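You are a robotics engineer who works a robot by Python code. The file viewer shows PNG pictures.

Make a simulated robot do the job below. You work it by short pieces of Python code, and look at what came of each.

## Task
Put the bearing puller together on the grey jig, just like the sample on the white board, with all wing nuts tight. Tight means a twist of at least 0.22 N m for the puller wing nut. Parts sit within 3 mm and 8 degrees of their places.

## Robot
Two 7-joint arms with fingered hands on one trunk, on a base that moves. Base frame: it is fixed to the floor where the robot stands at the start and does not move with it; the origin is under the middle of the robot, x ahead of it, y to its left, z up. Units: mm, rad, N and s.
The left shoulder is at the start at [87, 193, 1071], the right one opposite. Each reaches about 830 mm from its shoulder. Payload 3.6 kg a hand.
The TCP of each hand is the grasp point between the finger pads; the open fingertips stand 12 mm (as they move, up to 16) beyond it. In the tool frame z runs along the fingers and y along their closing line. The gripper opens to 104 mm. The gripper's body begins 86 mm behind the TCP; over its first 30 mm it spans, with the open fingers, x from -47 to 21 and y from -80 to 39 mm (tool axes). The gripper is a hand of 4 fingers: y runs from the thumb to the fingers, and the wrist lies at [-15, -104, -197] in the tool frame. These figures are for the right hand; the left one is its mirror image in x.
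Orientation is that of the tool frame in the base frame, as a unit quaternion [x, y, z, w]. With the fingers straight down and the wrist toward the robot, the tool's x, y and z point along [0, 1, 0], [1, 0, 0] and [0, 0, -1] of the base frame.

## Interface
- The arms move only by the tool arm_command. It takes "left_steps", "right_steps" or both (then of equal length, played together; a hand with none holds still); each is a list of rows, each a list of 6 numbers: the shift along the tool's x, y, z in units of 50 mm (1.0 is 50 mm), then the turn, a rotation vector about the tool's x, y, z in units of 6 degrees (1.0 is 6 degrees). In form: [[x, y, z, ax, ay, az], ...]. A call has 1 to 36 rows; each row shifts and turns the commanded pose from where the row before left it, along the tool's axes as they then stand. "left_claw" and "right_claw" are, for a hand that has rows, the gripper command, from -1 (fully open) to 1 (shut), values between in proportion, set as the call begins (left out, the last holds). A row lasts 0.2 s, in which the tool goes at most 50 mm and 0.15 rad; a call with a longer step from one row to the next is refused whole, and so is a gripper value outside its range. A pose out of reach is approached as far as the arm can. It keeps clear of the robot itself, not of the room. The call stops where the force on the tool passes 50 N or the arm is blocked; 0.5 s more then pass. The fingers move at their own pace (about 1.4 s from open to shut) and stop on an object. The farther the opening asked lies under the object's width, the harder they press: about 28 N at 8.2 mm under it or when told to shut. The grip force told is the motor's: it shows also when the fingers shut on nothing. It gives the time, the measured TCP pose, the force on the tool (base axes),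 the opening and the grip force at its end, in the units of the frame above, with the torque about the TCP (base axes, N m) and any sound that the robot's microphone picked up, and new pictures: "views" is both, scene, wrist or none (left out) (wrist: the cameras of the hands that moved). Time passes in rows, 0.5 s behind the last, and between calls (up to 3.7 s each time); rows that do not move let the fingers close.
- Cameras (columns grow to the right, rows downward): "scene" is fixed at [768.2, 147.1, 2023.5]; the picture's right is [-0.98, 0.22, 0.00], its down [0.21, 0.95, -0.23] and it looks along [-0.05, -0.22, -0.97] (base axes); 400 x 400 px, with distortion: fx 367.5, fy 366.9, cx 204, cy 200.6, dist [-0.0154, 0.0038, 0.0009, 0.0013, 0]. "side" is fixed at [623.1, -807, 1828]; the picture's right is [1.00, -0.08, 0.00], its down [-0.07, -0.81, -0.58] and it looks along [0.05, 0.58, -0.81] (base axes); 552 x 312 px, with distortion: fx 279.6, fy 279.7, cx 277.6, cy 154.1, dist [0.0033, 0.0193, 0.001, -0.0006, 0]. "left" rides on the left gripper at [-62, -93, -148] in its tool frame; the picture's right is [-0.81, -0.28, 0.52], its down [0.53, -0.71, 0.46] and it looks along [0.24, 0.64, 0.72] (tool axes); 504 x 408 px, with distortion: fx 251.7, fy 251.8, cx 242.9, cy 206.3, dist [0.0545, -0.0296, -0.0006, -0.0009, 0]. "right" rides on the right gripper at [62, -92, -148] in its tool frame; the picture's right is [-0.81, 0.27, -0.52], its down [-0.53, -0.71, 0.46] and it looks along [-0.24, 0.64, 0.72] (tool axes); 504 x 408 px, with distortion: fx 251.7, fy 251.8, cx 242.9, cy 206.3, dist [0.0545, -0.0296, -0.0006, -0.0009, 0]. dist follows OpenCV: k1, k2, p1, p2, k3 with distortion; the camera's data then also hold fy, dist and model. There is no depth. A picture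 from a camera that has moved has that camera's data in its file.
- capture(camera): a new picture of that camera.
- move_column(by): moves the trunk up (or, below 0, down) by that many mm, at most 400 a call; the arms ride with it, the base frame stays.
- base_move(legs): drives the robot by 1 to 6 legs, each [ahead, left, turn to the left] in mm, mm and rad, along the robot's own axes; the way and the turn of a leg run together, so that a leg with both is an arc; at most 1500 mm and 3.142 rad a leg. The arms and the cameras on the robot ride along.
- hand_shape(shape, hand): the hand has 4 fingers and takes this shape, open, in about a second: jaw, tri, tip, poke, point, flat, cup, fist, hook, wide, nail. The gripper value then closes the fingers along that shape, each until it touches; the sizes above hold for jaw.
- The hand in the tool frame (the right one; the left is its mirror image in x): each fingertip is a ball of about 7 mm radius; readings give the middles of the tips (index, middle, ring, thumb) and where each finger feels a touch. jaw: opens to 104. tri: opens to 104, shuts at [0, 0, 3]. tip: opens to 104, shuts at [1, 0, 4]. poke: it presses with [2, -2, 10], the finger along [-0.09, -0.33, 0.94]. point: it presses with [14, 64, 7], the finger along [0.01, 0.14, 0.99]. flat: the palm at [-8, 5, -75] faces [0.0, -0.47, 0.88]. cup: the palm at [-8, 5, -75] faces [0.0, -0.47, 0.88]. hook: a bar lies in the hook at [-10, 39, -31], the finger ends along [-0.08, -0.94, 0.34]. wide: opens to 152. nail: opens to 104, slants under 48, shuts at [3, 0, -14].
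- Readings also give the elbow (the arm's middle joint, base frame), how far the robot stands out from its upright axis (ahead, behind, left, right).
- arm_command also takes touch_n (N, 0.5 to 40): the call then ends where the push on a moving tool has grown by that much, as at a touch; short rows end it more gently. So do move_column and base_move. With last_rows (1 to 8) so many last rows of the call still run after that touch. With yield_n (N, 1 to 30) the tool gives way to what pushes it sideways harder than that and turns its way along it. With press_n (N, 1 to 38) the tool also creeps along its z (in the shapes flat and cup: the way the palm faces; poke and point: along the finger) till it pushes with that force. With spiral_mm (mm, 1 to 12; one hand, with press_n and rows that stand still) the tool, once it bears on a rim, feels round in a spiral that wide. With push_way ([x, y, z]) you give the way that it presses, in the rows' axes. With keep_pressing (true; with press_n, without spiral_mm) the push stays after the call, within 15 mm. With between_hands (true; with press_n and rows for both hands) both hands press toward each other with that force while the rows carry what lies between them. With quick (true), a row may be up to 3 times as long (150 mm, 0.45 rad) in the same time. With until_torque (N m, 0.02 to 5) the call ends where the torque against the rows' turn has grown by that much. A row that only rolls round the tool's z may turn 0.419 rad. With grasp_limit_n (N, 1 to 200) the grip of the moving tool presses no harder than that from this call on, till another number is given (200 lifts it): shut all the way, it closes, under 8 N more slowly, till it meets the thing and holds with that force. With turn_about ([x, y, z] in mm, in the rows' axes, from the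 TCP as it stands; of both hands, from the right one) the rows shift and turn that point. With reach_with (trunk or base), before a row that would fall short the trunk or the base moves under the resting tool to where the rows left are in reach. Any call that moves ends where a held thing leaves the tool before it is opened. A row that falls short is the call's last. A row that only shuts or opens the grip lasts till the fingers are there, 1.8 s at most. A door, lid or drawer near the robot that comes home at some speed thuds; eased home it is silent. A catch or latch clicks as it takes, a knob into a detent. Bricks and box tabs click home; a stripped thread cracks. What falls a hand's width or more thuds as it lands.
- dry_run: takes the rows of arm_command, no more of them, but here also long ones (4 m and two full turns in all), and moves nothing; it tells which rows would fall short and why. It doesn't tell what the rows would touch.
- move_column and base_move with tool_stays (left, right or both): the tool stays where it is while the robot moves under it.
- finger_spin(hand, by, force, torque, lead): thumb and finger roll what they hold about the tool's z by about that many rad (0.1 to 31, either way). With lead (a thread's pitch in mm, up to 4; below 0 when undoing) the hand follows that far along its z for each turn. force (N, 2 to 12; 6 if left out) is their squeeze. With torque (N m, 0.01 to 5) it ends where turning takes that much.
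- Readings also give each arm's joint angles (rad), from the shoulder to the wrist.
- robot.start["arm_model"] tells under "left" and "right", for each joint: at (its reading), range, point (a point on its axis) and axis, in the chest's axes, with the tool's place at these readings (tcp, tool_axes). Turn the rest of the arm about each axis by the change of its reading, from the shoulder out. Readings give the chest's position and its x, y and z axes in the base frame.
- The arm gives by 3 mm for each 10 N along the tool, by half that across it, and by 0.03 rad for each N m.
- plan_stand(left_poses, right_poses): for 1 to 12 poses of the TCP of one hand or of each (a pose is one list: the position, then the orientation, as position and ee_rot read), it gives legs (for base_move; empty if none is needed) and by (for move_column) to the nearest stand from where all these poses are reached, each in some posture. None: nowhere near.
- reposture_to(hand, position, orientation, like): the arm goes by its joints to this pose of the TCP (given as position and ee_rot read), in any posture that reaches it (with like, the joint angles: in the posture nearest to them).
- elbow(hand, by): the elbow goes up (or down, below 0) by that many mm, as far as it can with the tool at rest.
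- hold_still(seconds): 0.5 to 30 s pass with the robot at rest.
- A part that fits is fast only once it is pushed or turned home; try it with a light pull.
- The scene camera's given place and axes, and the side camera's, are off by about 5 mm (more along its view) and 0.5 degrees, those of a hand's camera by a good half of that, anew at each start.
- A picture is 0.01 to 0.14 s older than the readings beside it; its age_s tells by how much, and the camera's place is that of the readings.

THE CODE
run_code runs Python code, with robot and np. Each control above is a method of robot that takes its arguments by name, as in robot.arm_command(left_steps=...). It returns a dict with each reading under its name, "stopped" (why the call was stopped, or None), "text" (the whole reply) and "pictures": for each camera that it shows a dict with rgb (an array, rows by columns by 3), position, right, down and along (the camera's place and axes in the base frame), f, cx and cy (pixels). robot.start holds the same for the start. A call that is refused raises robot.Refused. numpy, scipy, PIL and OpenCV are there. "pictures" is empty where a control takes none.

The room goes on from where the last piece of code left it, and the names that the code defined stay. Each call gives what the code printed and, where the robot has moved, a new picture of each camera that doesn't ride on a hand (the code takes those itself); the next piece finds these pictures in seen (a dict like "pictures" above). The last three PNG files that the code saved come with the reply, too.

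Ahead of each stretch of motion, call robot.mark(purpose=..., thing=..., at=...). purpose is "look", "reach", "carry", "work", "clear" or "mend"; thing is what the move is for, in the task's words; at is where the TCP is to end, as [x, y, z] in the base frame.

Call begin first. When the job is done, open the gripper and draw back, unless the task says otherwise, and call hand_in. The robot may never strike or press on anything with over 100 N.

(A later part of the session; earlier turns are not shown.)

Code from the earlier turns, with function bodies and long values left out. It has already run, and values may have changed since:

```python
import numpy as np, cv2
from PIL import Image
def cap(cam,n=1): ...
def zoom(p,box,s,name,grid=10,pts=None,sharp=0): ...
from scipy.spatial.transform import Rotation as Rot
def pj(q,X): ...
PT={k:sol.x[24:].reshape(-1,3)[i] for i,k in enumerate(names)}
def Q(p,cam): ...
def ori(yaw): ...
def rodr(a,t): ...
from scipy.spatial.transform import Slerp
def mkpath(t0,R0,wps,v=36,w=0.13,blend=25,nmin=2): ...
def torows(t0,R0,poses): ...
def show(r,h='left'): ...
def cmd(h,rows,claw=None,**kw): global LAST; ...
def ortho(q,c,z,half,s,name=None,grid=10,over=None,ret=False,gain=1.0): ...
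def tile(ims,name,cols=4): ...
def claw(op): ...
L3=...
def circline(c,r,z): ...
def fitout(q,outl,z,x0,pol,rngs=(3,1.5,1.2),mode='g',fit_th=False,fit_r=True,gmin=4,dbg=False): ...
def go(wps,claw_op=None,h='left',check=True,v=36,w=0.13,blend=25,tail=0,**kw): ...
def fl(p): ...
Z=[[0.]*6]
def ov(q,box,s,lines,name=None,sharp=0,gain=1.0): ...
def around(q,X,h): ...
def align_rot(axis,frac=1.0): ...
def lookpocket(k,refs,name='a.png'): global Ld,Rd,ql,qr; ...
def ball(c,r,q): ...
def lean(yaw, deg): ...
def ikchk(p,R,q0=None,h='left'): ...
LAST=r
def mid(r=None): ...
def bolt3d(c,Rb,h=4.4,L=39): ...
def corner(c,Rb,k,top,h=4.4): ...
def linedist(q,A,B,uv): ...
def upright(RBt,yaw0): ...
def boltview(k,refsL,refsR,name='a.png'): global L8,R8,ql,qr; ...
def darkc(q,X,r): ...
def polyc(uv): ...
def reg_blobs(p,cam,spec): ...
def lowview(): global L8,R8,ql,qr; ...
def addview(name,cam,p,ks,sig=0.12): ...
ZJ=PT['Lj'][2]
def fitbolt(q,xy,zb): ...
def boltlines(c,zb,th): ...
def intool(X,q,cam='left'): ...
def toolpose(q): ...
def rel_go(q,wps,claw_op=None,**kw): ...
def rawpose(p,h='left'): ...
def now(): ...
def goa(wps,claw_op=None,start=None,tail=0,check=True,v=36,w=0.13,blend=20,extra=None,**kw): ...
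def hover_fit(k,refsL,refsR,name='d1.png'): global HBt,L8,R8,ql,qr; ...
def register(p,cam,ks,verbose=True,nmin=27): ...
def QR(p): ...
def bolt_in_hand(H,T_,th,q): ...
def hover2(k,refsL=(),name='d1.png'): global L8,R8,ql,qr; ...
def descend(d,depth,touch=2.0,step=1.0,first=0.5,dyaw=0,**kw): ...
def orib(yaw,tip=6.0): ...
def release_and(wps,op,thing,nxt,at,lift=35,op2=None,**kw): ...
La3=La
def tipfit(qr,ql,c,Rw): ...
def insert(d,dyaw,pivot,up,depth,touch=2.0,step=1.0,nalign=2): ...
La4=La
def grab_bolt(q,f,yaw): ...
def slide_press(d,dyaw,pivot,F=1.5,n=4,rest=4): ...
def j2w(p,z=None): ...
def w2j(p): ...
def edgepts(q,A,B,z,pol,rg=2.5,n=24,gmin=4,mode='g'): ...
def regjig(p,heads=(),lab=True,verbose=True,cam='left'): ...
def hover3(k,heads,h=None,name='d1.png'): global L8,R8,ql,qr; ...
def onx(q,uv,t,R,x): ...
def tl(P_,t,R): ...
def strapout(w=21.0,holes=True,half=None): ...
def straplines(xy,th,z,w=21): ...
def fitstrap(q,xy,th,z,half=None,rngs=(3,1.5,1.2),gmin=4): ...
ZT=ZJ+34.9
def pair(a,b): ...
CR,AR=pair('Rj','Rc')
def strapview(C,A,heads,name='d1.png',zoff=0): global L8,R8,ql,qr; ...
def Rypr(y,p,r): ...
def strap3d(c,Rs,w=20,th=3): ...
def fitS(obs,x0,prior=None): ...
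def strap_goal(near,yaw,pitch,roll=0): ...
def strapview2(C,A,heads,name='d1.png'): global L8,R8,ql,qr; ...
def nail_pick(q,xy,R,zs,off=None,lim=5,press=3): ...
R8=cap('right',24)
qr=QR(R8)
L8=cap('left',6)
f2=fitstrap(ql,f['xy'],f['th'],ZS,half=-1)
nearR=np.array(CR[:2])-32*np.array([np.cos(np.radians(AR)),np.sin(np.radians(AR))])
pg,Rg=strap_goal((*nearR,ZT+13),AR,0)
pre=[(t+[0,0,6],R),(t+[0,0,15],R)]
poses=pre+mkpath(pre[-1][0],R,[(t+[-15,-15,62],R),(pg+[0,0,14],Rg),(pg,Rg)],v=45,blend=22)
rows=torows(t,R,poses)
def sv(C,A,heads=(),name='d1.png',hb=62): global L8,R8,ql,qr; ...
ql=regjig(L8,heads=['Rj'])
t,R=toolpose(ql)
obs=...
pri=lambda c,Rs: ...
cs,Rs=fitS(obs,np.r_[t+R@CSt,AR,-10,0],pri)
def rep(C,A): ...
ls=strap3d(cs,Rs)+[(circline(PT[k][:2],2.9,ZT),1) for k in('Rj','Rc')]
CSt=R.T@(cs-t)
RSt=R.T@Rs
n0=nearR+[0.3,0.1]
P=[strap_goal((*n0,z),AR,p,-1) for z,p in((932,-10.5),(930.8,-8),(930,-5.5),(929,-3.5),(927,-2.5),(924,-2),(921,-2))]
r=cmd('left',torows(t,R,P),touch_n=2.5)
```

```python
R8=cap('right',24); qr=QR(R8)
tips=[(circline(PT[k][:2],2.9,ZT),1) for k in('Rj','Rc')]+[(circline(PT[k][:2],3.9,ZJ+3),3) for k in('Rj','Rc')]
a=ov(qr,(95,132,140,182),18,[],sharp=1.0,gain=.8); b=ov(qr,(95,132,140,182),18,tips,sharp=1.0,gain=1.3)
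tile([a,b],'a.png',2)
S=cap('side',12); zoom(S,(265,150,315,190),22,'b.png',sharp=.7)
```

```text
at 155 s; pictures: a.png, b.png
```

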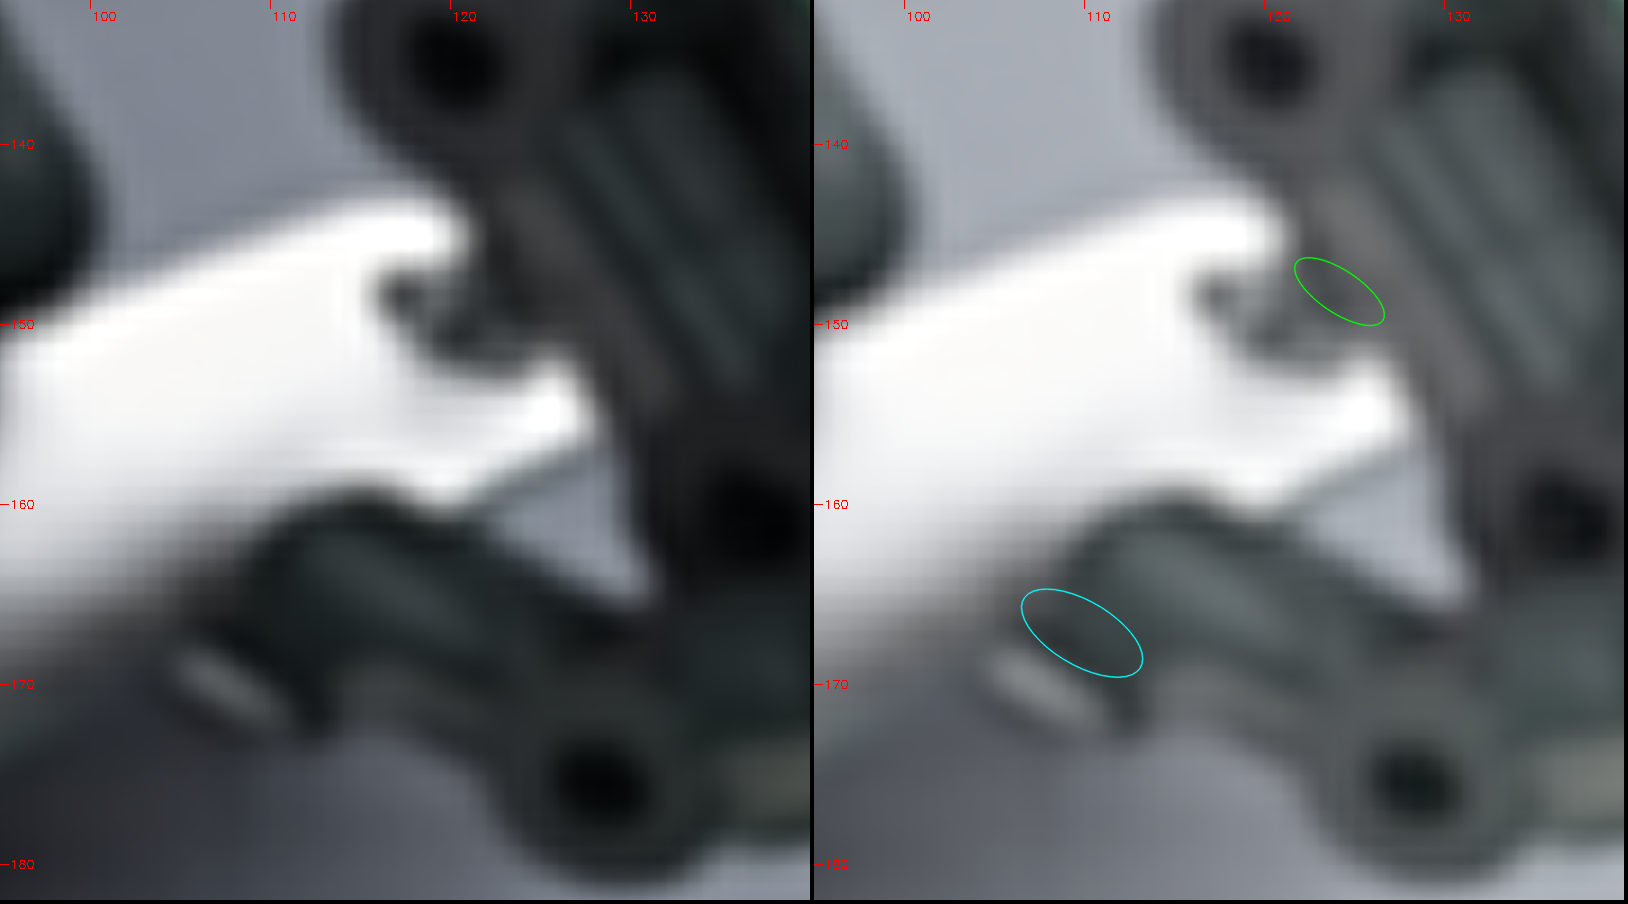

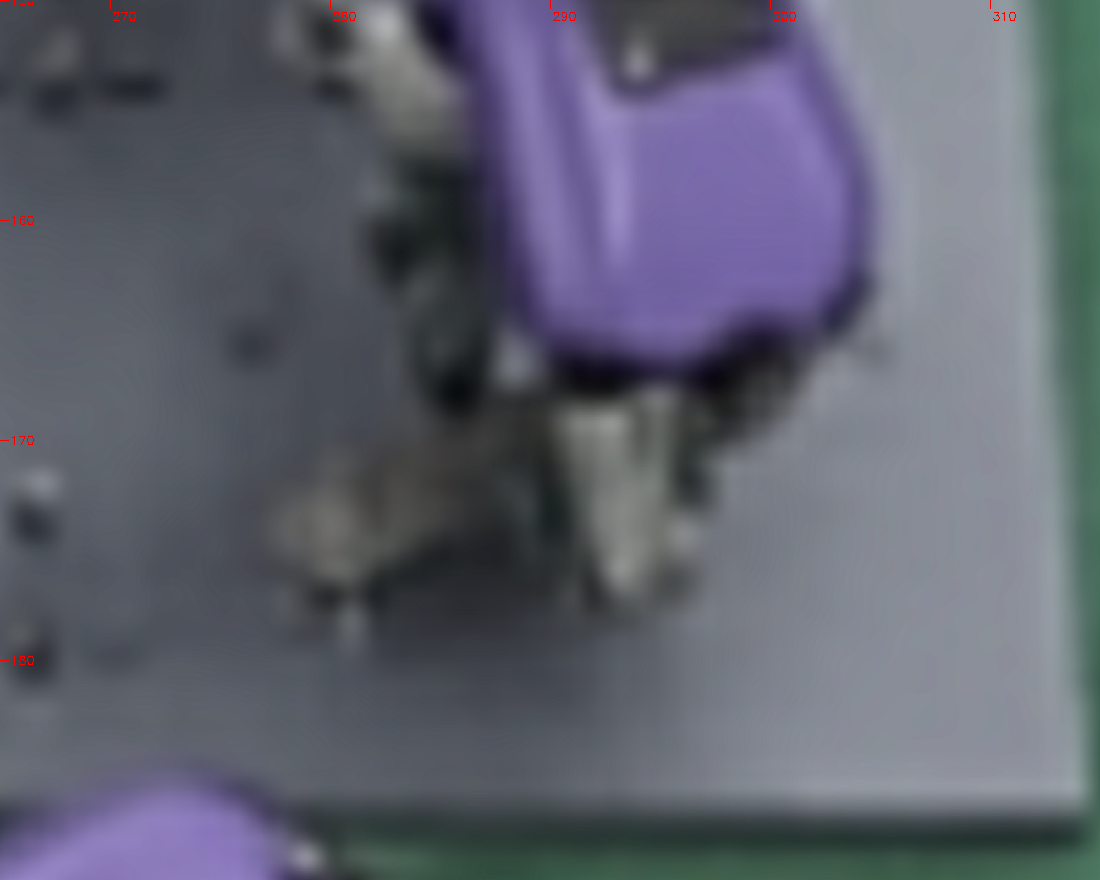

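```python
t,R=toolpose(ql); piv=np.array([1.,-1,-7.5]); p0=t+R@piv
P=[]
R1=lean(-70.5,6)
sl=Slerp([0,1],Rot.from_matrix([R,R1]))
for s,u in ((0.15,.6),(0.4,.9),(0.7,1),(1.0,1)):
    Ri=sl(s).as_matrix(); P.append((p0+[-0.6*u,-2.4*u,-11*s]-Ri@piv,Ri))
r=cmd('left',torows(t,R,P),touch_n=2.0); print(r.get('left_touch'))
sv(CR,AR,hb=70,name='d0.png')
```

```text
left t 156.4 [ 710.6 -257.   903.3] yaw -70.5 tilt [-6.01 -2.19] F [0.3, -0.4, 0.3] T [-0.02, -0.01, 0.01] open 13.9 grip 4.7 | left joints allow a turn about the tool's z of: [3.142, -2.443]
[[2.1, 9.4, -7.6], None, None, [2.2, -11.0, -6.8]]
reg ['far15', 'right30'] [0.25 0.22 0.08] [-0.02  0.02  0.01] rms 0.3
model near [ -0.    1.5 -23. ] far [ -0.3   1.5 -16.9]
at 156 s; pictures: scene, side, d0.png
```

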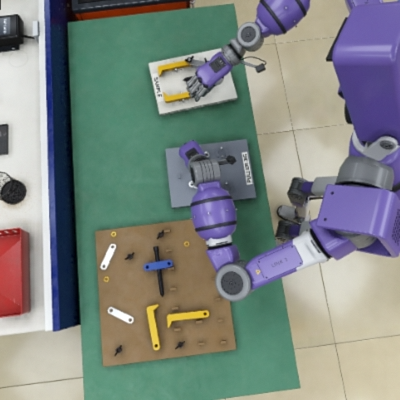

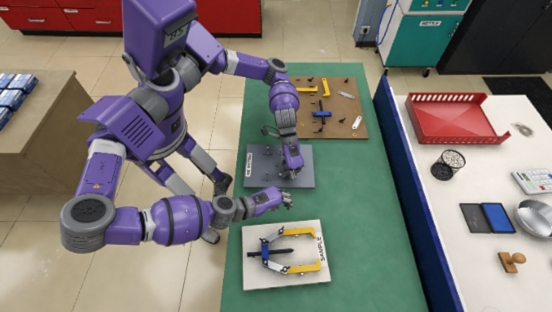

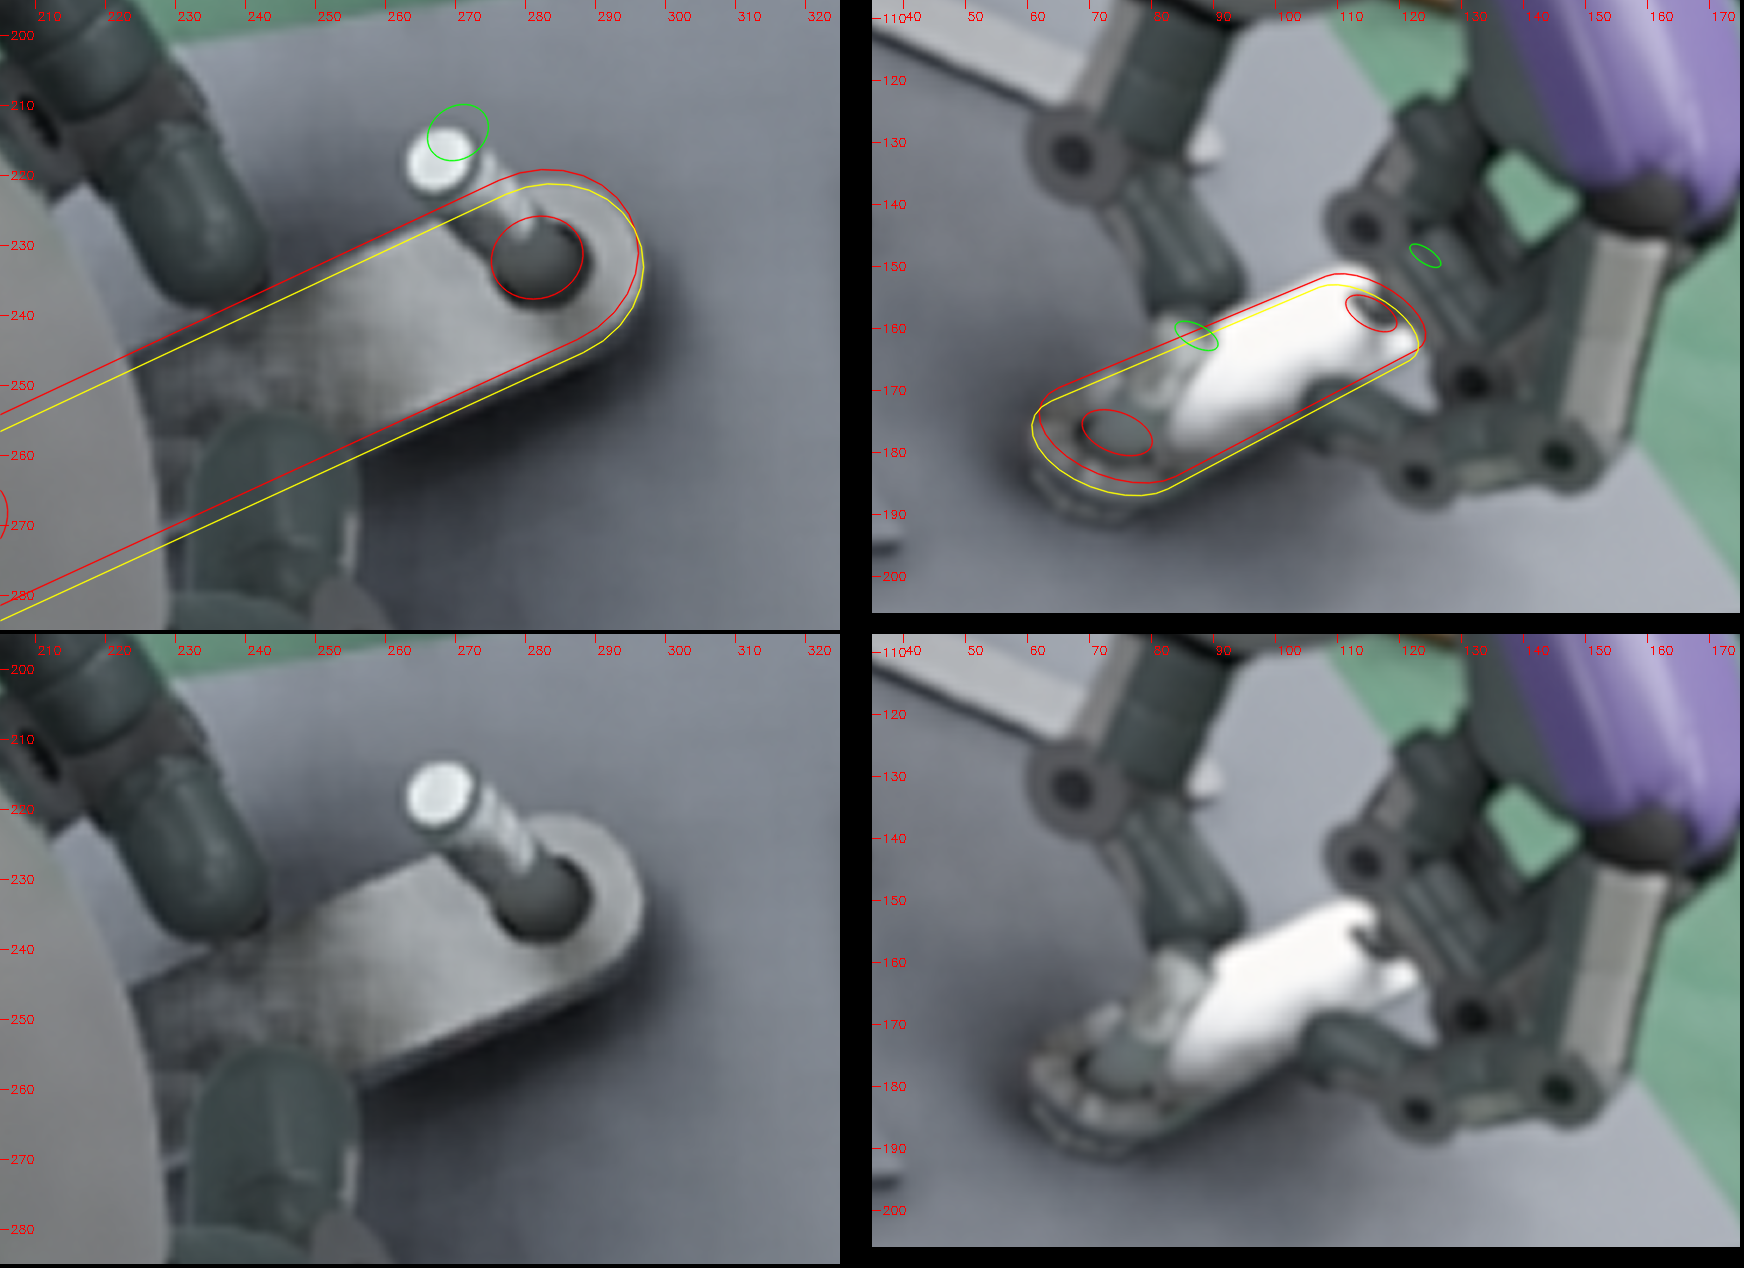

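```python
t,R=now(); robot.mark(purpose='clear',thing='lower right strap',at=fl(t+[0,0,50]))
r=cmd('left',Z,claw=claw(27))
sv(CR,AR,hb=70,name='d0.png')
S=cap('scene',16); zoom(S,(135,235,185,305),14,'a.png',sharp=.6)
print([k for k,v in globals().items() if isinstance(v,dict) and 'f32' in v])
```

```text
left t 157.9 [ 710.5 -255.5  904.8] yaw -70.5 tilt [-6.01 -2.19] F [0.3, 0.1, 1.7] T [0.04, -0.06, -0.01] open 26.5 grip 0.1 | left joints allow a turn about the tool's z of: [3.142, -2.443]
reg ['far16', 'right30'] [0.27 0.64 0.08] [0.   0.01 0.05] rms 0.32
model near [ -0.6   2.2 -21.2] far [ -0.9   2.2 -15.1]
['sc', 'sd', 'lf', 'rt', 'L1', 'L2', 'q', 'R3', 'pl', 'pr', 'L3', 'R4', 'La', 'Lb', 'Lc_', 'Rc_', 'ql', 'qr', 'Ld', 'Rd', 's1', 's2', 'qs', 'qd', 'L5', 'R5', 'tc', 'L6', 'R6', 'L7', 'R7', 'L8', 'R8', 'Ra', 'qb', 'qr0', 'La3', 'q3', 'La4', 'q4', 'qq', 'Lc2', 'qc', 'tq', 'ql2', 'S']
at 158 s; pictures: scene, side, d0.png, a.png
```

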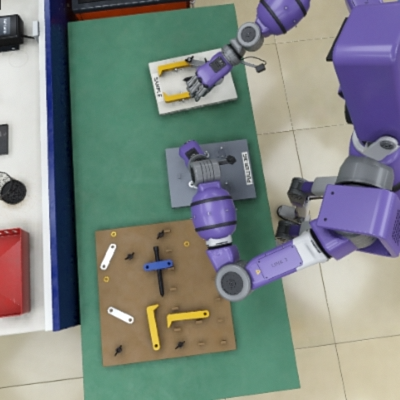

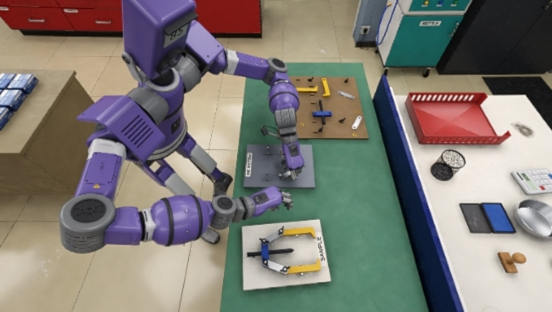

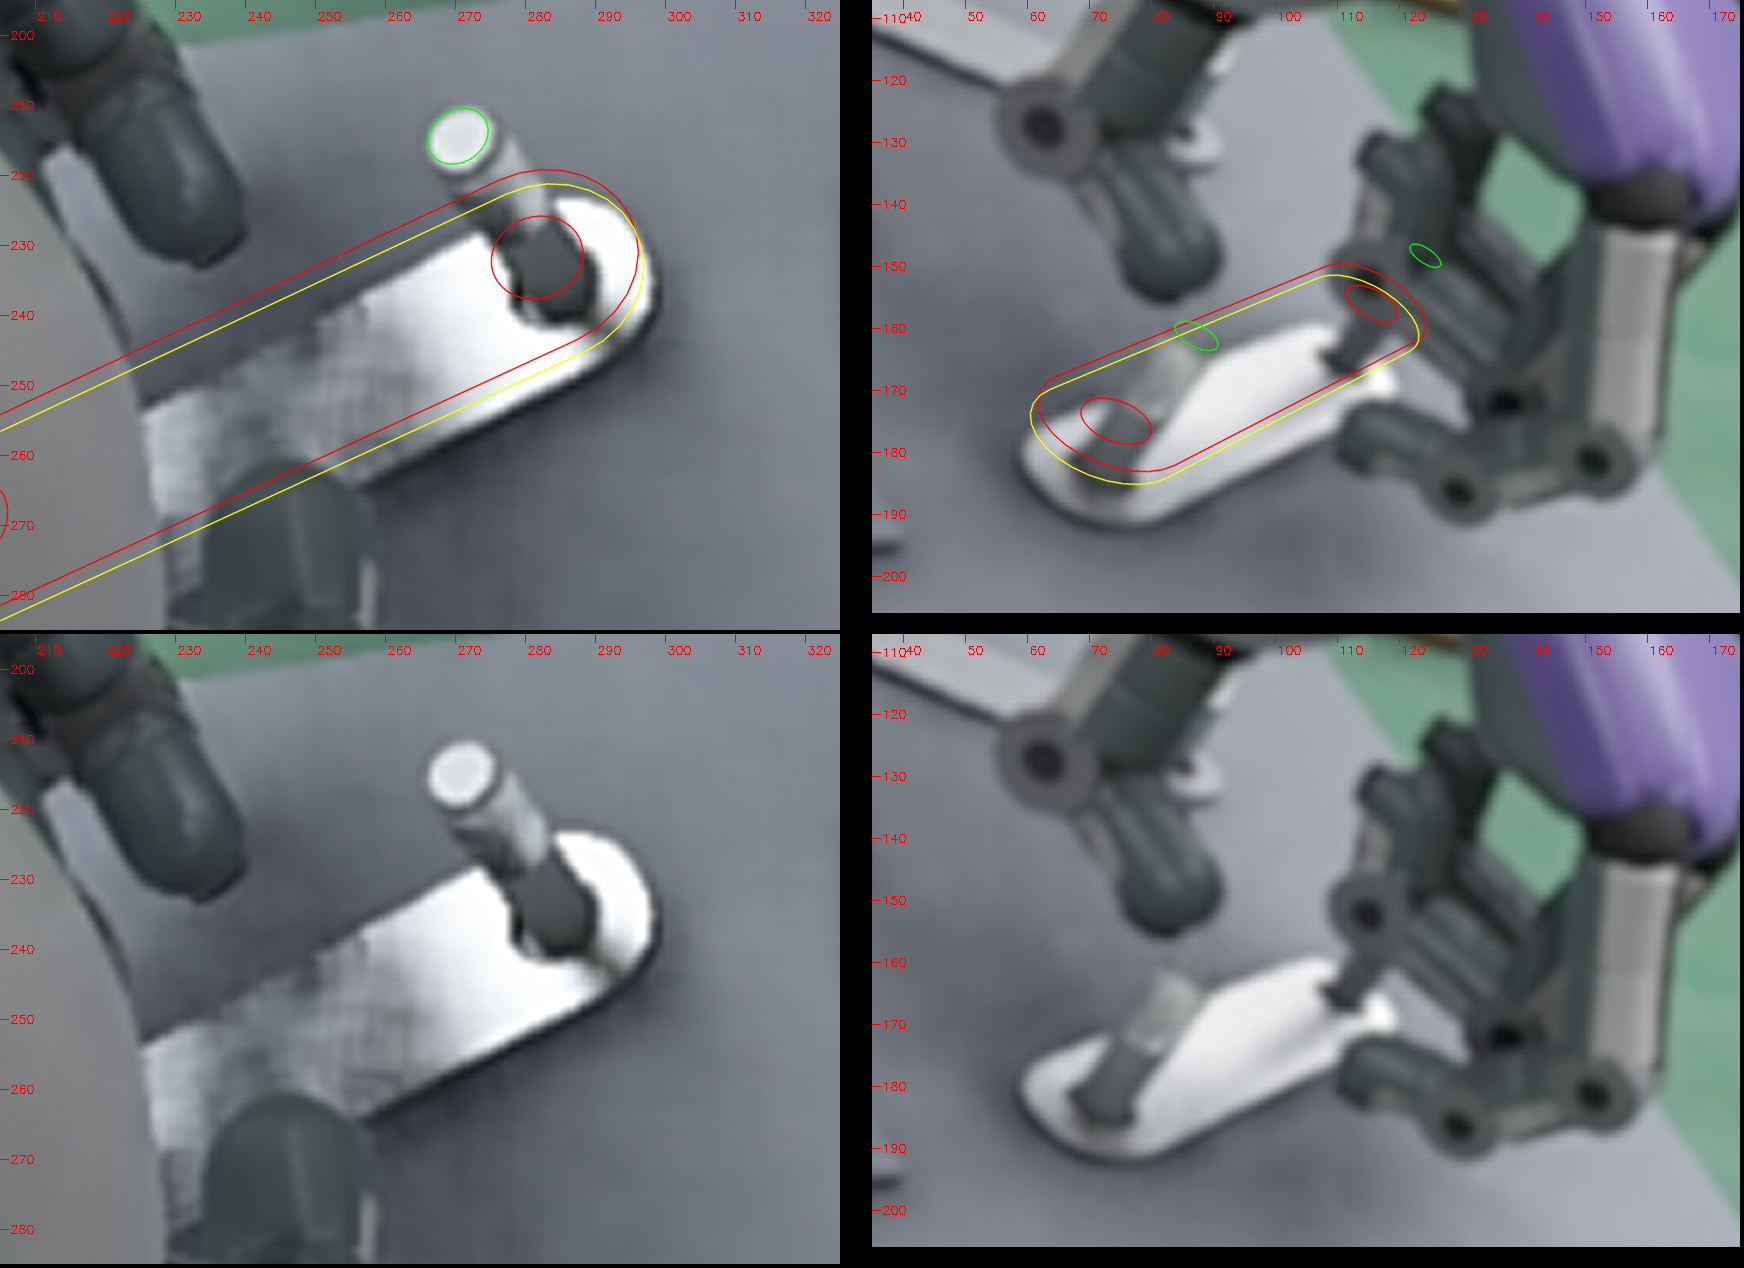

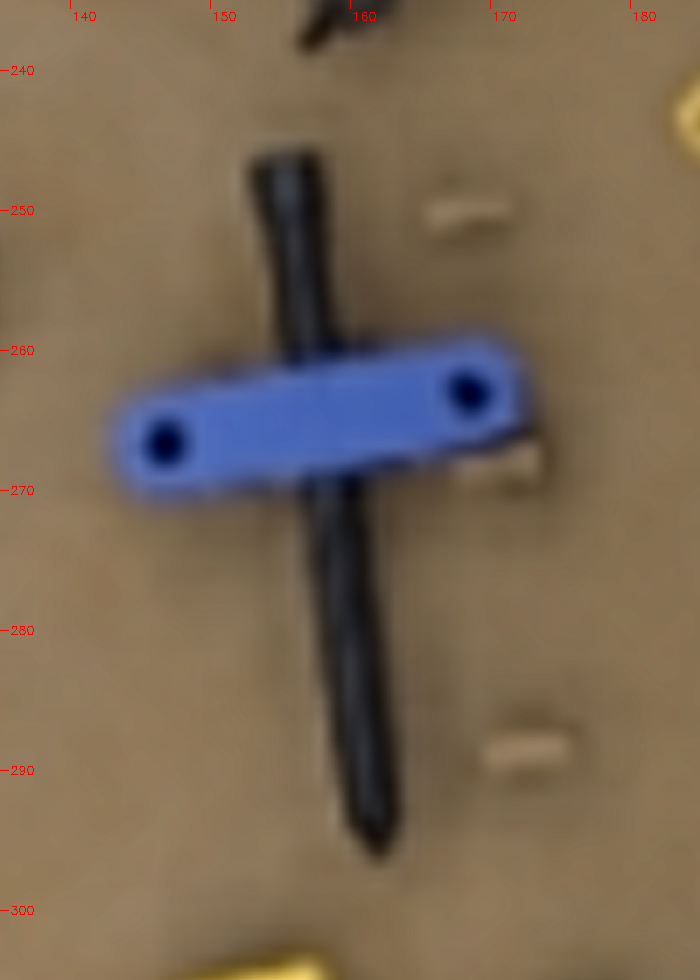

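```python
XC=(PT['Xa']+PT['Xb'])/2; XA=np.degrees(np.arctan2(*(PT['Xb']-PT['Xa'])[[1,0]])); print(XC,XA)
JC=(PT['Lc']+PT['Rc'])/2; print(JC)
t,R=now()
def tryw(wps):
    rows=torows(t,R,mkpath(t,R,wps,v=90,w=0.33,blend=1)); x=robot.dry_run(left_steps=rows); print(len(rows),x['text'][:420].replace('\n',' | '))
up=(t+[0,0,50],R)
print('ends'); tryw([up,(XC+[0,0,40],ori(-130)),(XC+[0,0,20],ori(-183.3)),(XC+[0,0,-3],ori(-183.3)),(XC+[0,0,50],ori(-183.3)),(JC+[0,0,55],ori(-95.5)),(JC+[0,0,10],ori(-95.5))])
print('across'); tryw([up,(XC+[20,0,40],ori(-93.3)),(XC+[20,0,-3],ori(-93.3)),(XC+[20,0,50],ori(-93.3)),(JC+[2,20,55],ori(-5.5)),(JC+[2,20,10],ori(-5.5))])
for j in robot.start['arm_model']['left']['joints'] if 'joints' in robot.start['arm_model']['left'] else []: print(j['range'])
print(LAST['left_joint angles'])
ikchk(XC+[0,0,-3],ori(-183.3)); ikchk(JC+[2,20,10],ori(-5.5)); ikchk(XC+[20,0,-3],ori(-93.3));
```

```text
[901.95608147  46.69085864 904.05340566] -3.3056943484033345
[ 744.2532195  -212.87271295  897.46753386]
ends
15 every row is in reach | left fingertips at the last pose, as now bent (base frame): [[741.0, -236.0, 917.0], [754.0, -212.0, 952.0], [770.0, -210.0, 961.0], [745.0, -194.0, 920.0]]
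across
13 every row is in reach | left fingertips at the last pose, as now bent (base frame): [[768.0, -199.0, 917.0], [744.0, -185.0, 952.0], [742.0, -169.0, 960.0], [726.0, -194.0, 919.0]]
[1.346, 0.771, -1.103, 1.958, 0.984, -1.079, 0.435]
ik 0.0008 [ 1.84  0.63 -1.75  0.36  1.93 -1.98 -2.91] elbow [ 726.   74. 1156.] wrist [1005.   26. 1098.] cam [ 998.  103. 1049.]
ik 0.0 [ 1.26  0.64 -1.06  2.1   0.4  -1.87  1.49] elbow [ 679.  112. 1039.] wrist [ 644. -168. 1105.] cam [ 648. -246. 1056.]
ik 0.0009 [ 1.36  1.15 -0.95  1.1   1.97 -1.27 -1.32] elbow [ 671.  244. 1131.] wrist [ 943.  150. 1098.] cam [ 865.  142. 1049.]
at 158 s; pictures: scene, side
```

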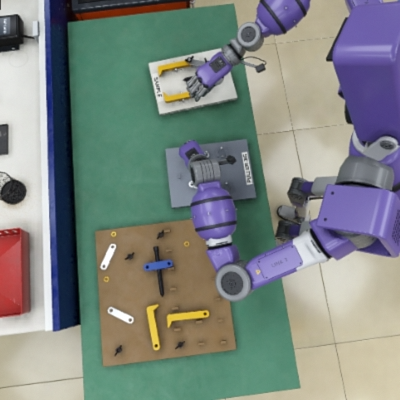

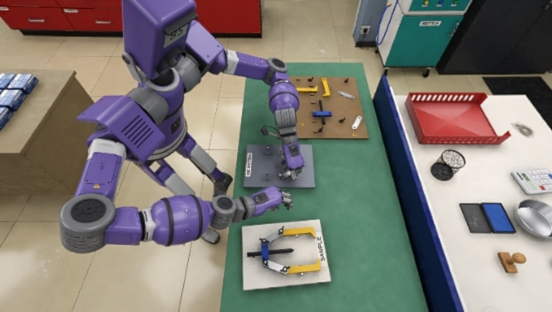

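```python
for k in ['L1','L2','L3','La','Lb','Lc_','Ld','L5','L6','L7','La3','La4','Lc2']:
    q=Q(globals()[k],'left'); u=pj(q,XC)[0]; u1=pj(q,PT['J1'])[0]; u2=pj(q,PT['J2'])[0]
    print(k,q['position'].round(0),u.round(0),round(np.linalg.norm(q['position']-XC)),u1.round(0),u2.round(0))
m=robot.start['arm_model']['left']; print(m if not isinstance(m,dict) else {k:v for k,v in m.items()})
```

```text
L1 [ 695.  -31. 1412.] [301. 278.] 554 [261. 380.] [212. 317.]
L2 [ 676. -184. 1410.] [234. 387.] 600 [220. 539.] [154. 475.]
L3 [ 700.  -28. 1117.] [169. 341.] 303 [178. 552.] [ 42. 539.]
La [ 759.  -70. 1048.] [127396. 184001.] 234 [3637. 1246.] [-50. -14.]
Lb [ 761.  -68. 1038.] [49809. 71735.] 226 [2438.  826.] [-66. -20.]
Lc_ [ 631. -239. 1084.] [  9. 463.] 433 [ 1007. -1174.] [108. 361.]
Ld [ 624. -231. 1068.] [-21. 465.] 426 [ 3269. -4582.] [330. 111.]
L5 [ 628. -239. 1111.] [ 32. 458.] 446 [ 489. -273.] [ 49. 442.]
L6 [ 686. -166. 1089.] [-46. 388.] 355 [ 7537508. -8487778.] [105750. -70757.]
L7 [ 685. -170. 1076.] [ 18. 338.] 352 [ 1.16191558e+08 -1.25832584e+08] [ 236313. -153076.]
La3 [ 712.  261. 1068.] [203. 184.] 330 [280. 317.] [109. 403.]
La4 [ 905.  201. 1076.] [528. 194.] 231 [-41316. -54097.] [281. 385.]
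Lc2 [ 759.  -68. 1045.] [120675. 174632.] 231 [3772. 1255.] [-52. -12.]
{'at': [2.27783, 0.70913, -0.83985, 1.86803, 1.26152, -2.0101, 0.94021], 'range': [[-1.15192, 2.96706], [-0.40143, 2.56563], [-2.56563, 2.56563], [0.03491, 2.51327], [-2.86234, 2.86234], [-2.00713, 2.00713], [-3.00197, 3.00197]], 'point': [[20.0, 124.6, 0.0], [20.0, 192.6, 0.0], [74.0, 253.6, 46.1], [198.1, 379.3, 177.8], [192.4, 325.2, 257.7], [147.1, 182.1, 383.5], [199.2, 182.1, 365.8]], 'axis': [[0.0, -1.0, 0.0], [-0.6496, 0.0, 0.7603], [-0.5771, -0.6511, -0.493], [0.8141, -0.5066, -0.2838], [0.2311, 0.731, -0.642], [-0.2596, -0.5896, -0.7648], [-0.9469, 0.0, 0.3215]], 'slides': [False, False, False, False, False, False, False], 'tcp': [344.5, 167.1, 279.2], 'tool_axes': [[0.0, 1.0, 0.0], [0.8266, 0.0, 0.5628], [0.5628, 0.0, -0.8266]]}
at 158 s; pictures: none, as the robot has not moved
```

```python
qa=Q(La3,'left'); qb_=Q(L3,'left'); q4_=Q(La4,'left')
Image.fromarray(cv2.resize(La3['rgb'],None,fx=2.6,fy=2.6,interpolation=cv2.INTER_CUBIC)).save('a.png')
Image.fromarray(cv2.resize(La4['rgb'],None,fx=2.6,fy=2.6,interpolation=cv2.INTER_CUBIC)).save('b.png')
tile([ortho(qb_,XC+[0,15,0],904,(70,95),4.5,gain=1.3),ortho(qa,XC+[0,15,0],904,(70,95),4.5,gain=1.3)],'c.png',2)
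```

```text
at 158 s; pictures: a.png, b.png, c.png
```

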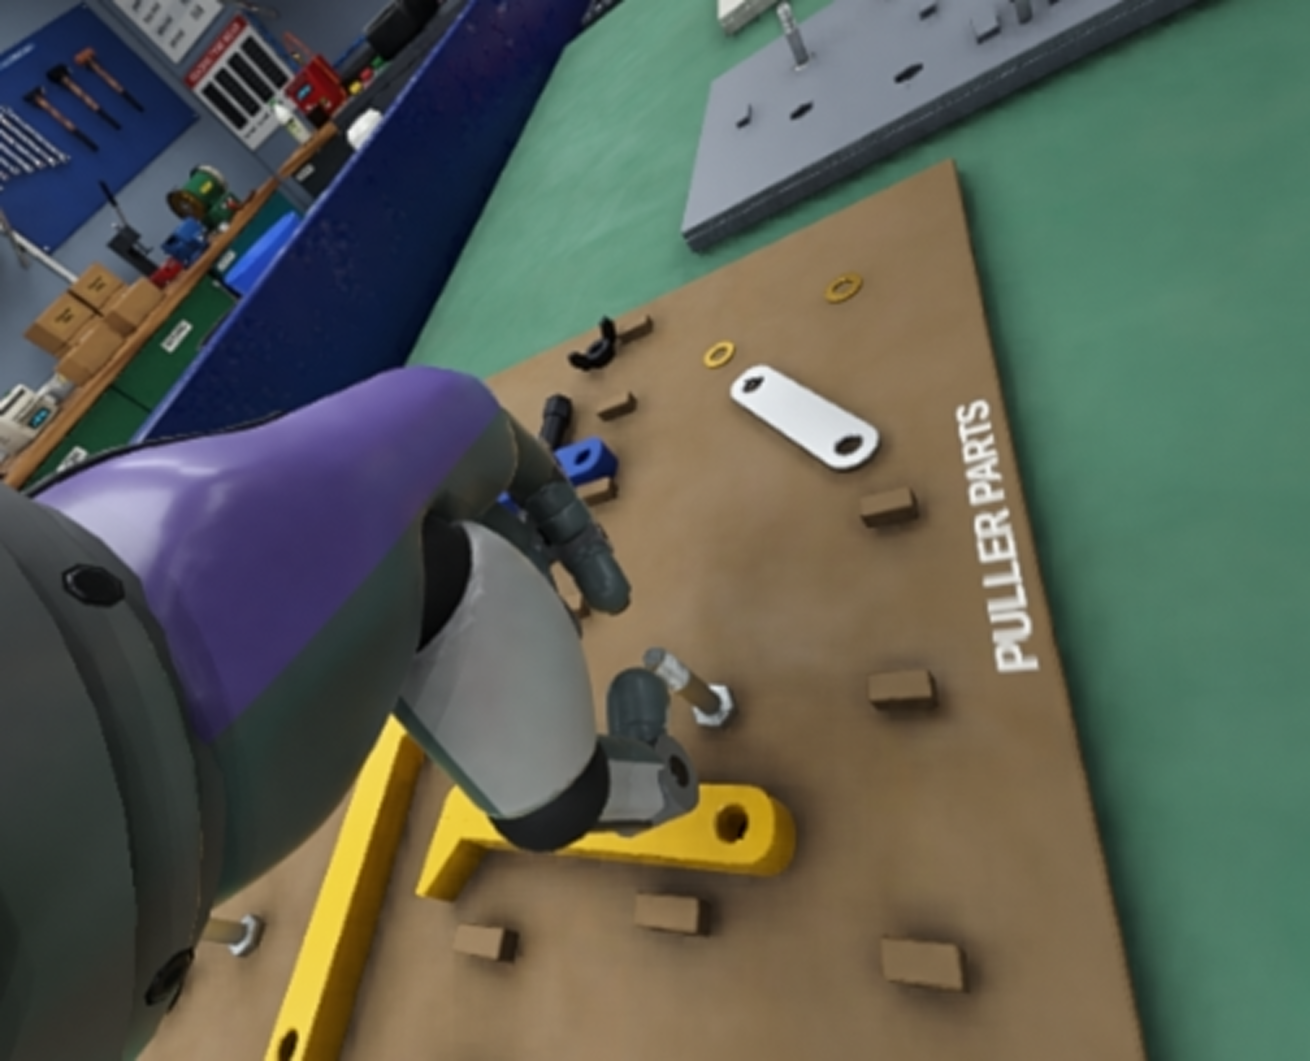

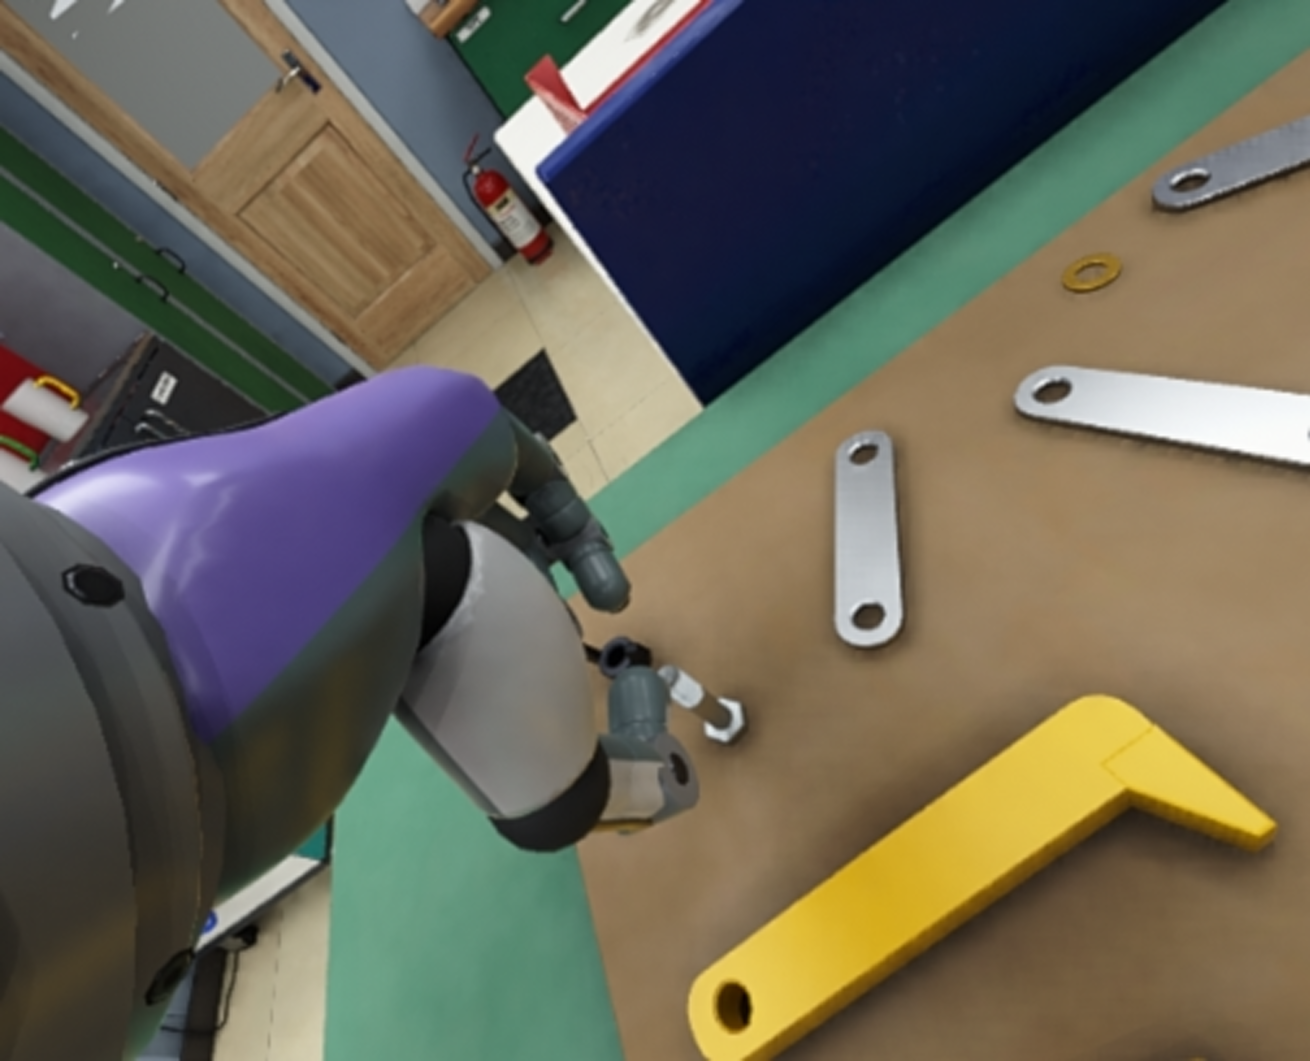

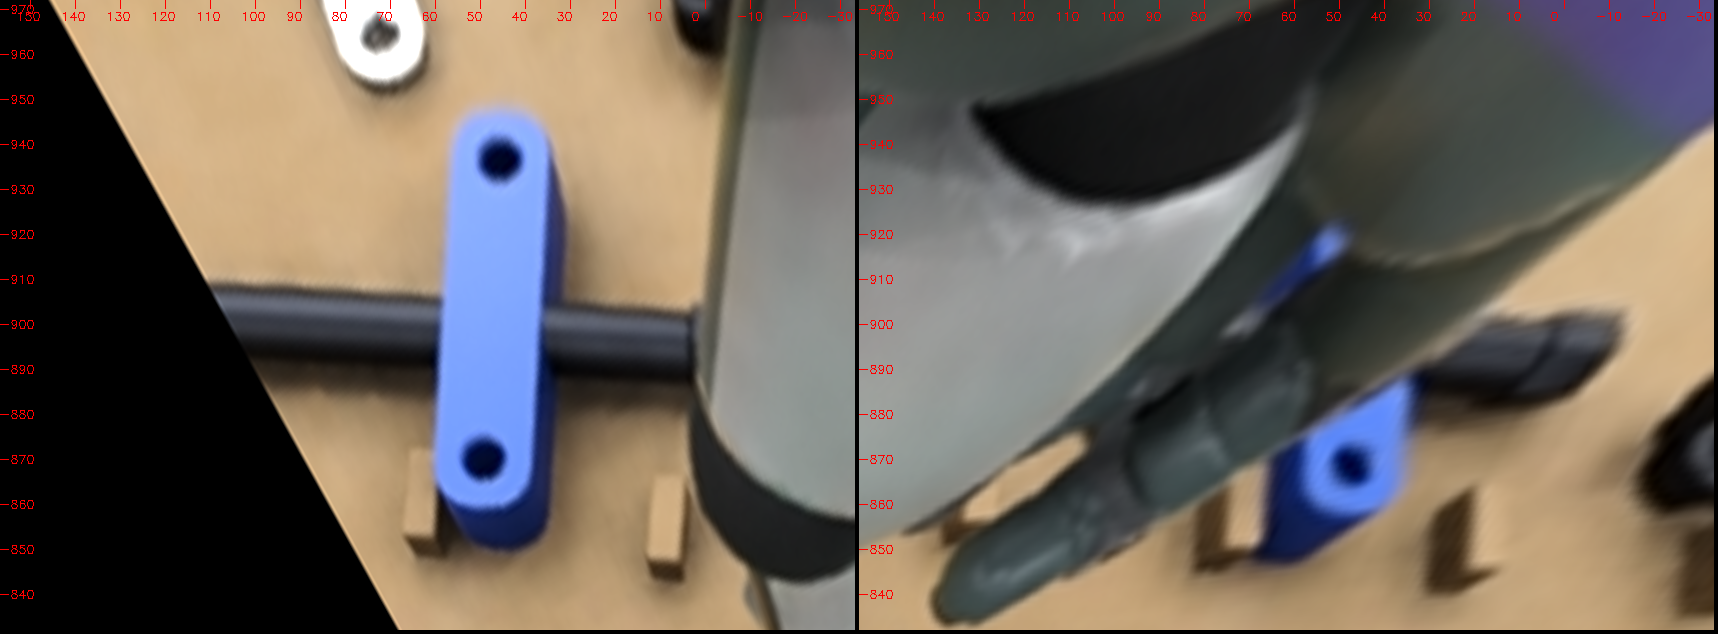

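```python
t,R=now(); Rx=ori(XA-90); ux=Rx[:,0]
pX=np.r_[XC[:2],0]+22*ux
robot.mark(purpose='reach',thing='crosshead',at=fl(pX+[0,0,902.5]))
r=goa([(t+[0,0,52],R),(pX+[0,0,952],Rx),(pX+[0,0,935],Rx)],v=42,blend=22)
r=robot.hand_shape(shape='tri',hand='left'); LAST=r; show(r); print(r['left_fingertips'])
L8=cap('left',8); ql=Q(L8,'left')
def rrect(L,W,rc,step=2.5):
    P=[];N=[]
    for sx,sy,a0 in((1,1,0),(-1,1,90),(-1,-1,180),(1,-1,270)):
        for a in np.radians(a0+np.array([11,34,56,79])):
            n=np.array([np.cos(a),np.sin(a)]); P.append(np.array([sx*(L/2-rc),sy*(W/2-rc)])+rc*n); N.append(n)
    for x in np.arange(-L/2+rc+1,L/2-rc,step):
        for s in(-1,1): P.append([x,s*W/2]); N.append([0,s])
    for s in(-1,1): P.append([s*L/2,0]); N.append([s,0])
    return np.array(P,float),np.array(N,float)
def xlines(c,Rw,L=88,W=22,rc=8,th=13):
    o=[]
    for sx,sy,a0 in((1,1,0),(-1,1,90),(-1,-1,180),(1,-1,270)):
        for a in np.radians(a0+np.linspace(0,90,7)): o.append(np.array([sx*(L/2-rc),sy*(W/2-rc)])+rc*np.array([np.cos(a),np.sin(a)]))
    o=np.array(o+o[:1]); f=lambda X:np.array(X,float)@Rw.T+c
    return [(f(np.c_[o,np.zeros(len(o))]),0),(f(np.c_[o,np.full(len(o),-th)]),2)]+[(f(circline((s*33,0),4.5,0)),0) for s in(-1,1)]+[(f([[0,-55,-6.5],[0,97,-6.5]]),3)]
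fx=fitout(ql,rrect(88,22,8),904,(*XC[:2],XA),-1,rngs=(4,2,1.2),mode='b',fit_th=True,fit_r=True); print(fx)
ov(ql,(150,130,400,350),5,xlines(np.r_[fx['xy'],904],Rypr(fx['th'],0,0)),'a.png',gain=1.1); print(toolpose(ql))
```

```text
left t 160.8 [924.5  45.6 929.5] yaw -93.7 tilt [ 0.11 -0.  ] F [0.1, 0.6, 1.1] T [0.05, 0.01, 0.03] open 26.6 grip 0.1 | left joints allow a turn about the tool's z of: [0.698, -4.189]
left t 161.7 [924.6  45.6 929.7] yaw -93.6 tilt [0.23 0.11] F [0.5, -0.4, 0.3] T [0.01, 0.01, 0.0] open 95.5 grip 0.1 | 
[[-8.1, 56.0, 4.3], [10.1, 54.2, 4.2], [24.8, -7.3, -55.1], [-1.0, -56.5, 2.5]]
{'xy': array([901.5166441,  46.8081251]), 'th': np.float64(-3.3283167850346045), 'dr': np.float64(-0.17596036280329597), 'rms': 0.05813341270850674, 'n': 75}
(array([924.56414608,  46.37874763, 929.71732934]), array([[ 0.99820395, -0.05981382,  0.00334446],
       [-0.05982341, -0.99820492,  0.00284443],
       [ 0.00316832, -0.0030394 , -0.99999036]]))
at 162 s; pictures: scene, side, a.png
```

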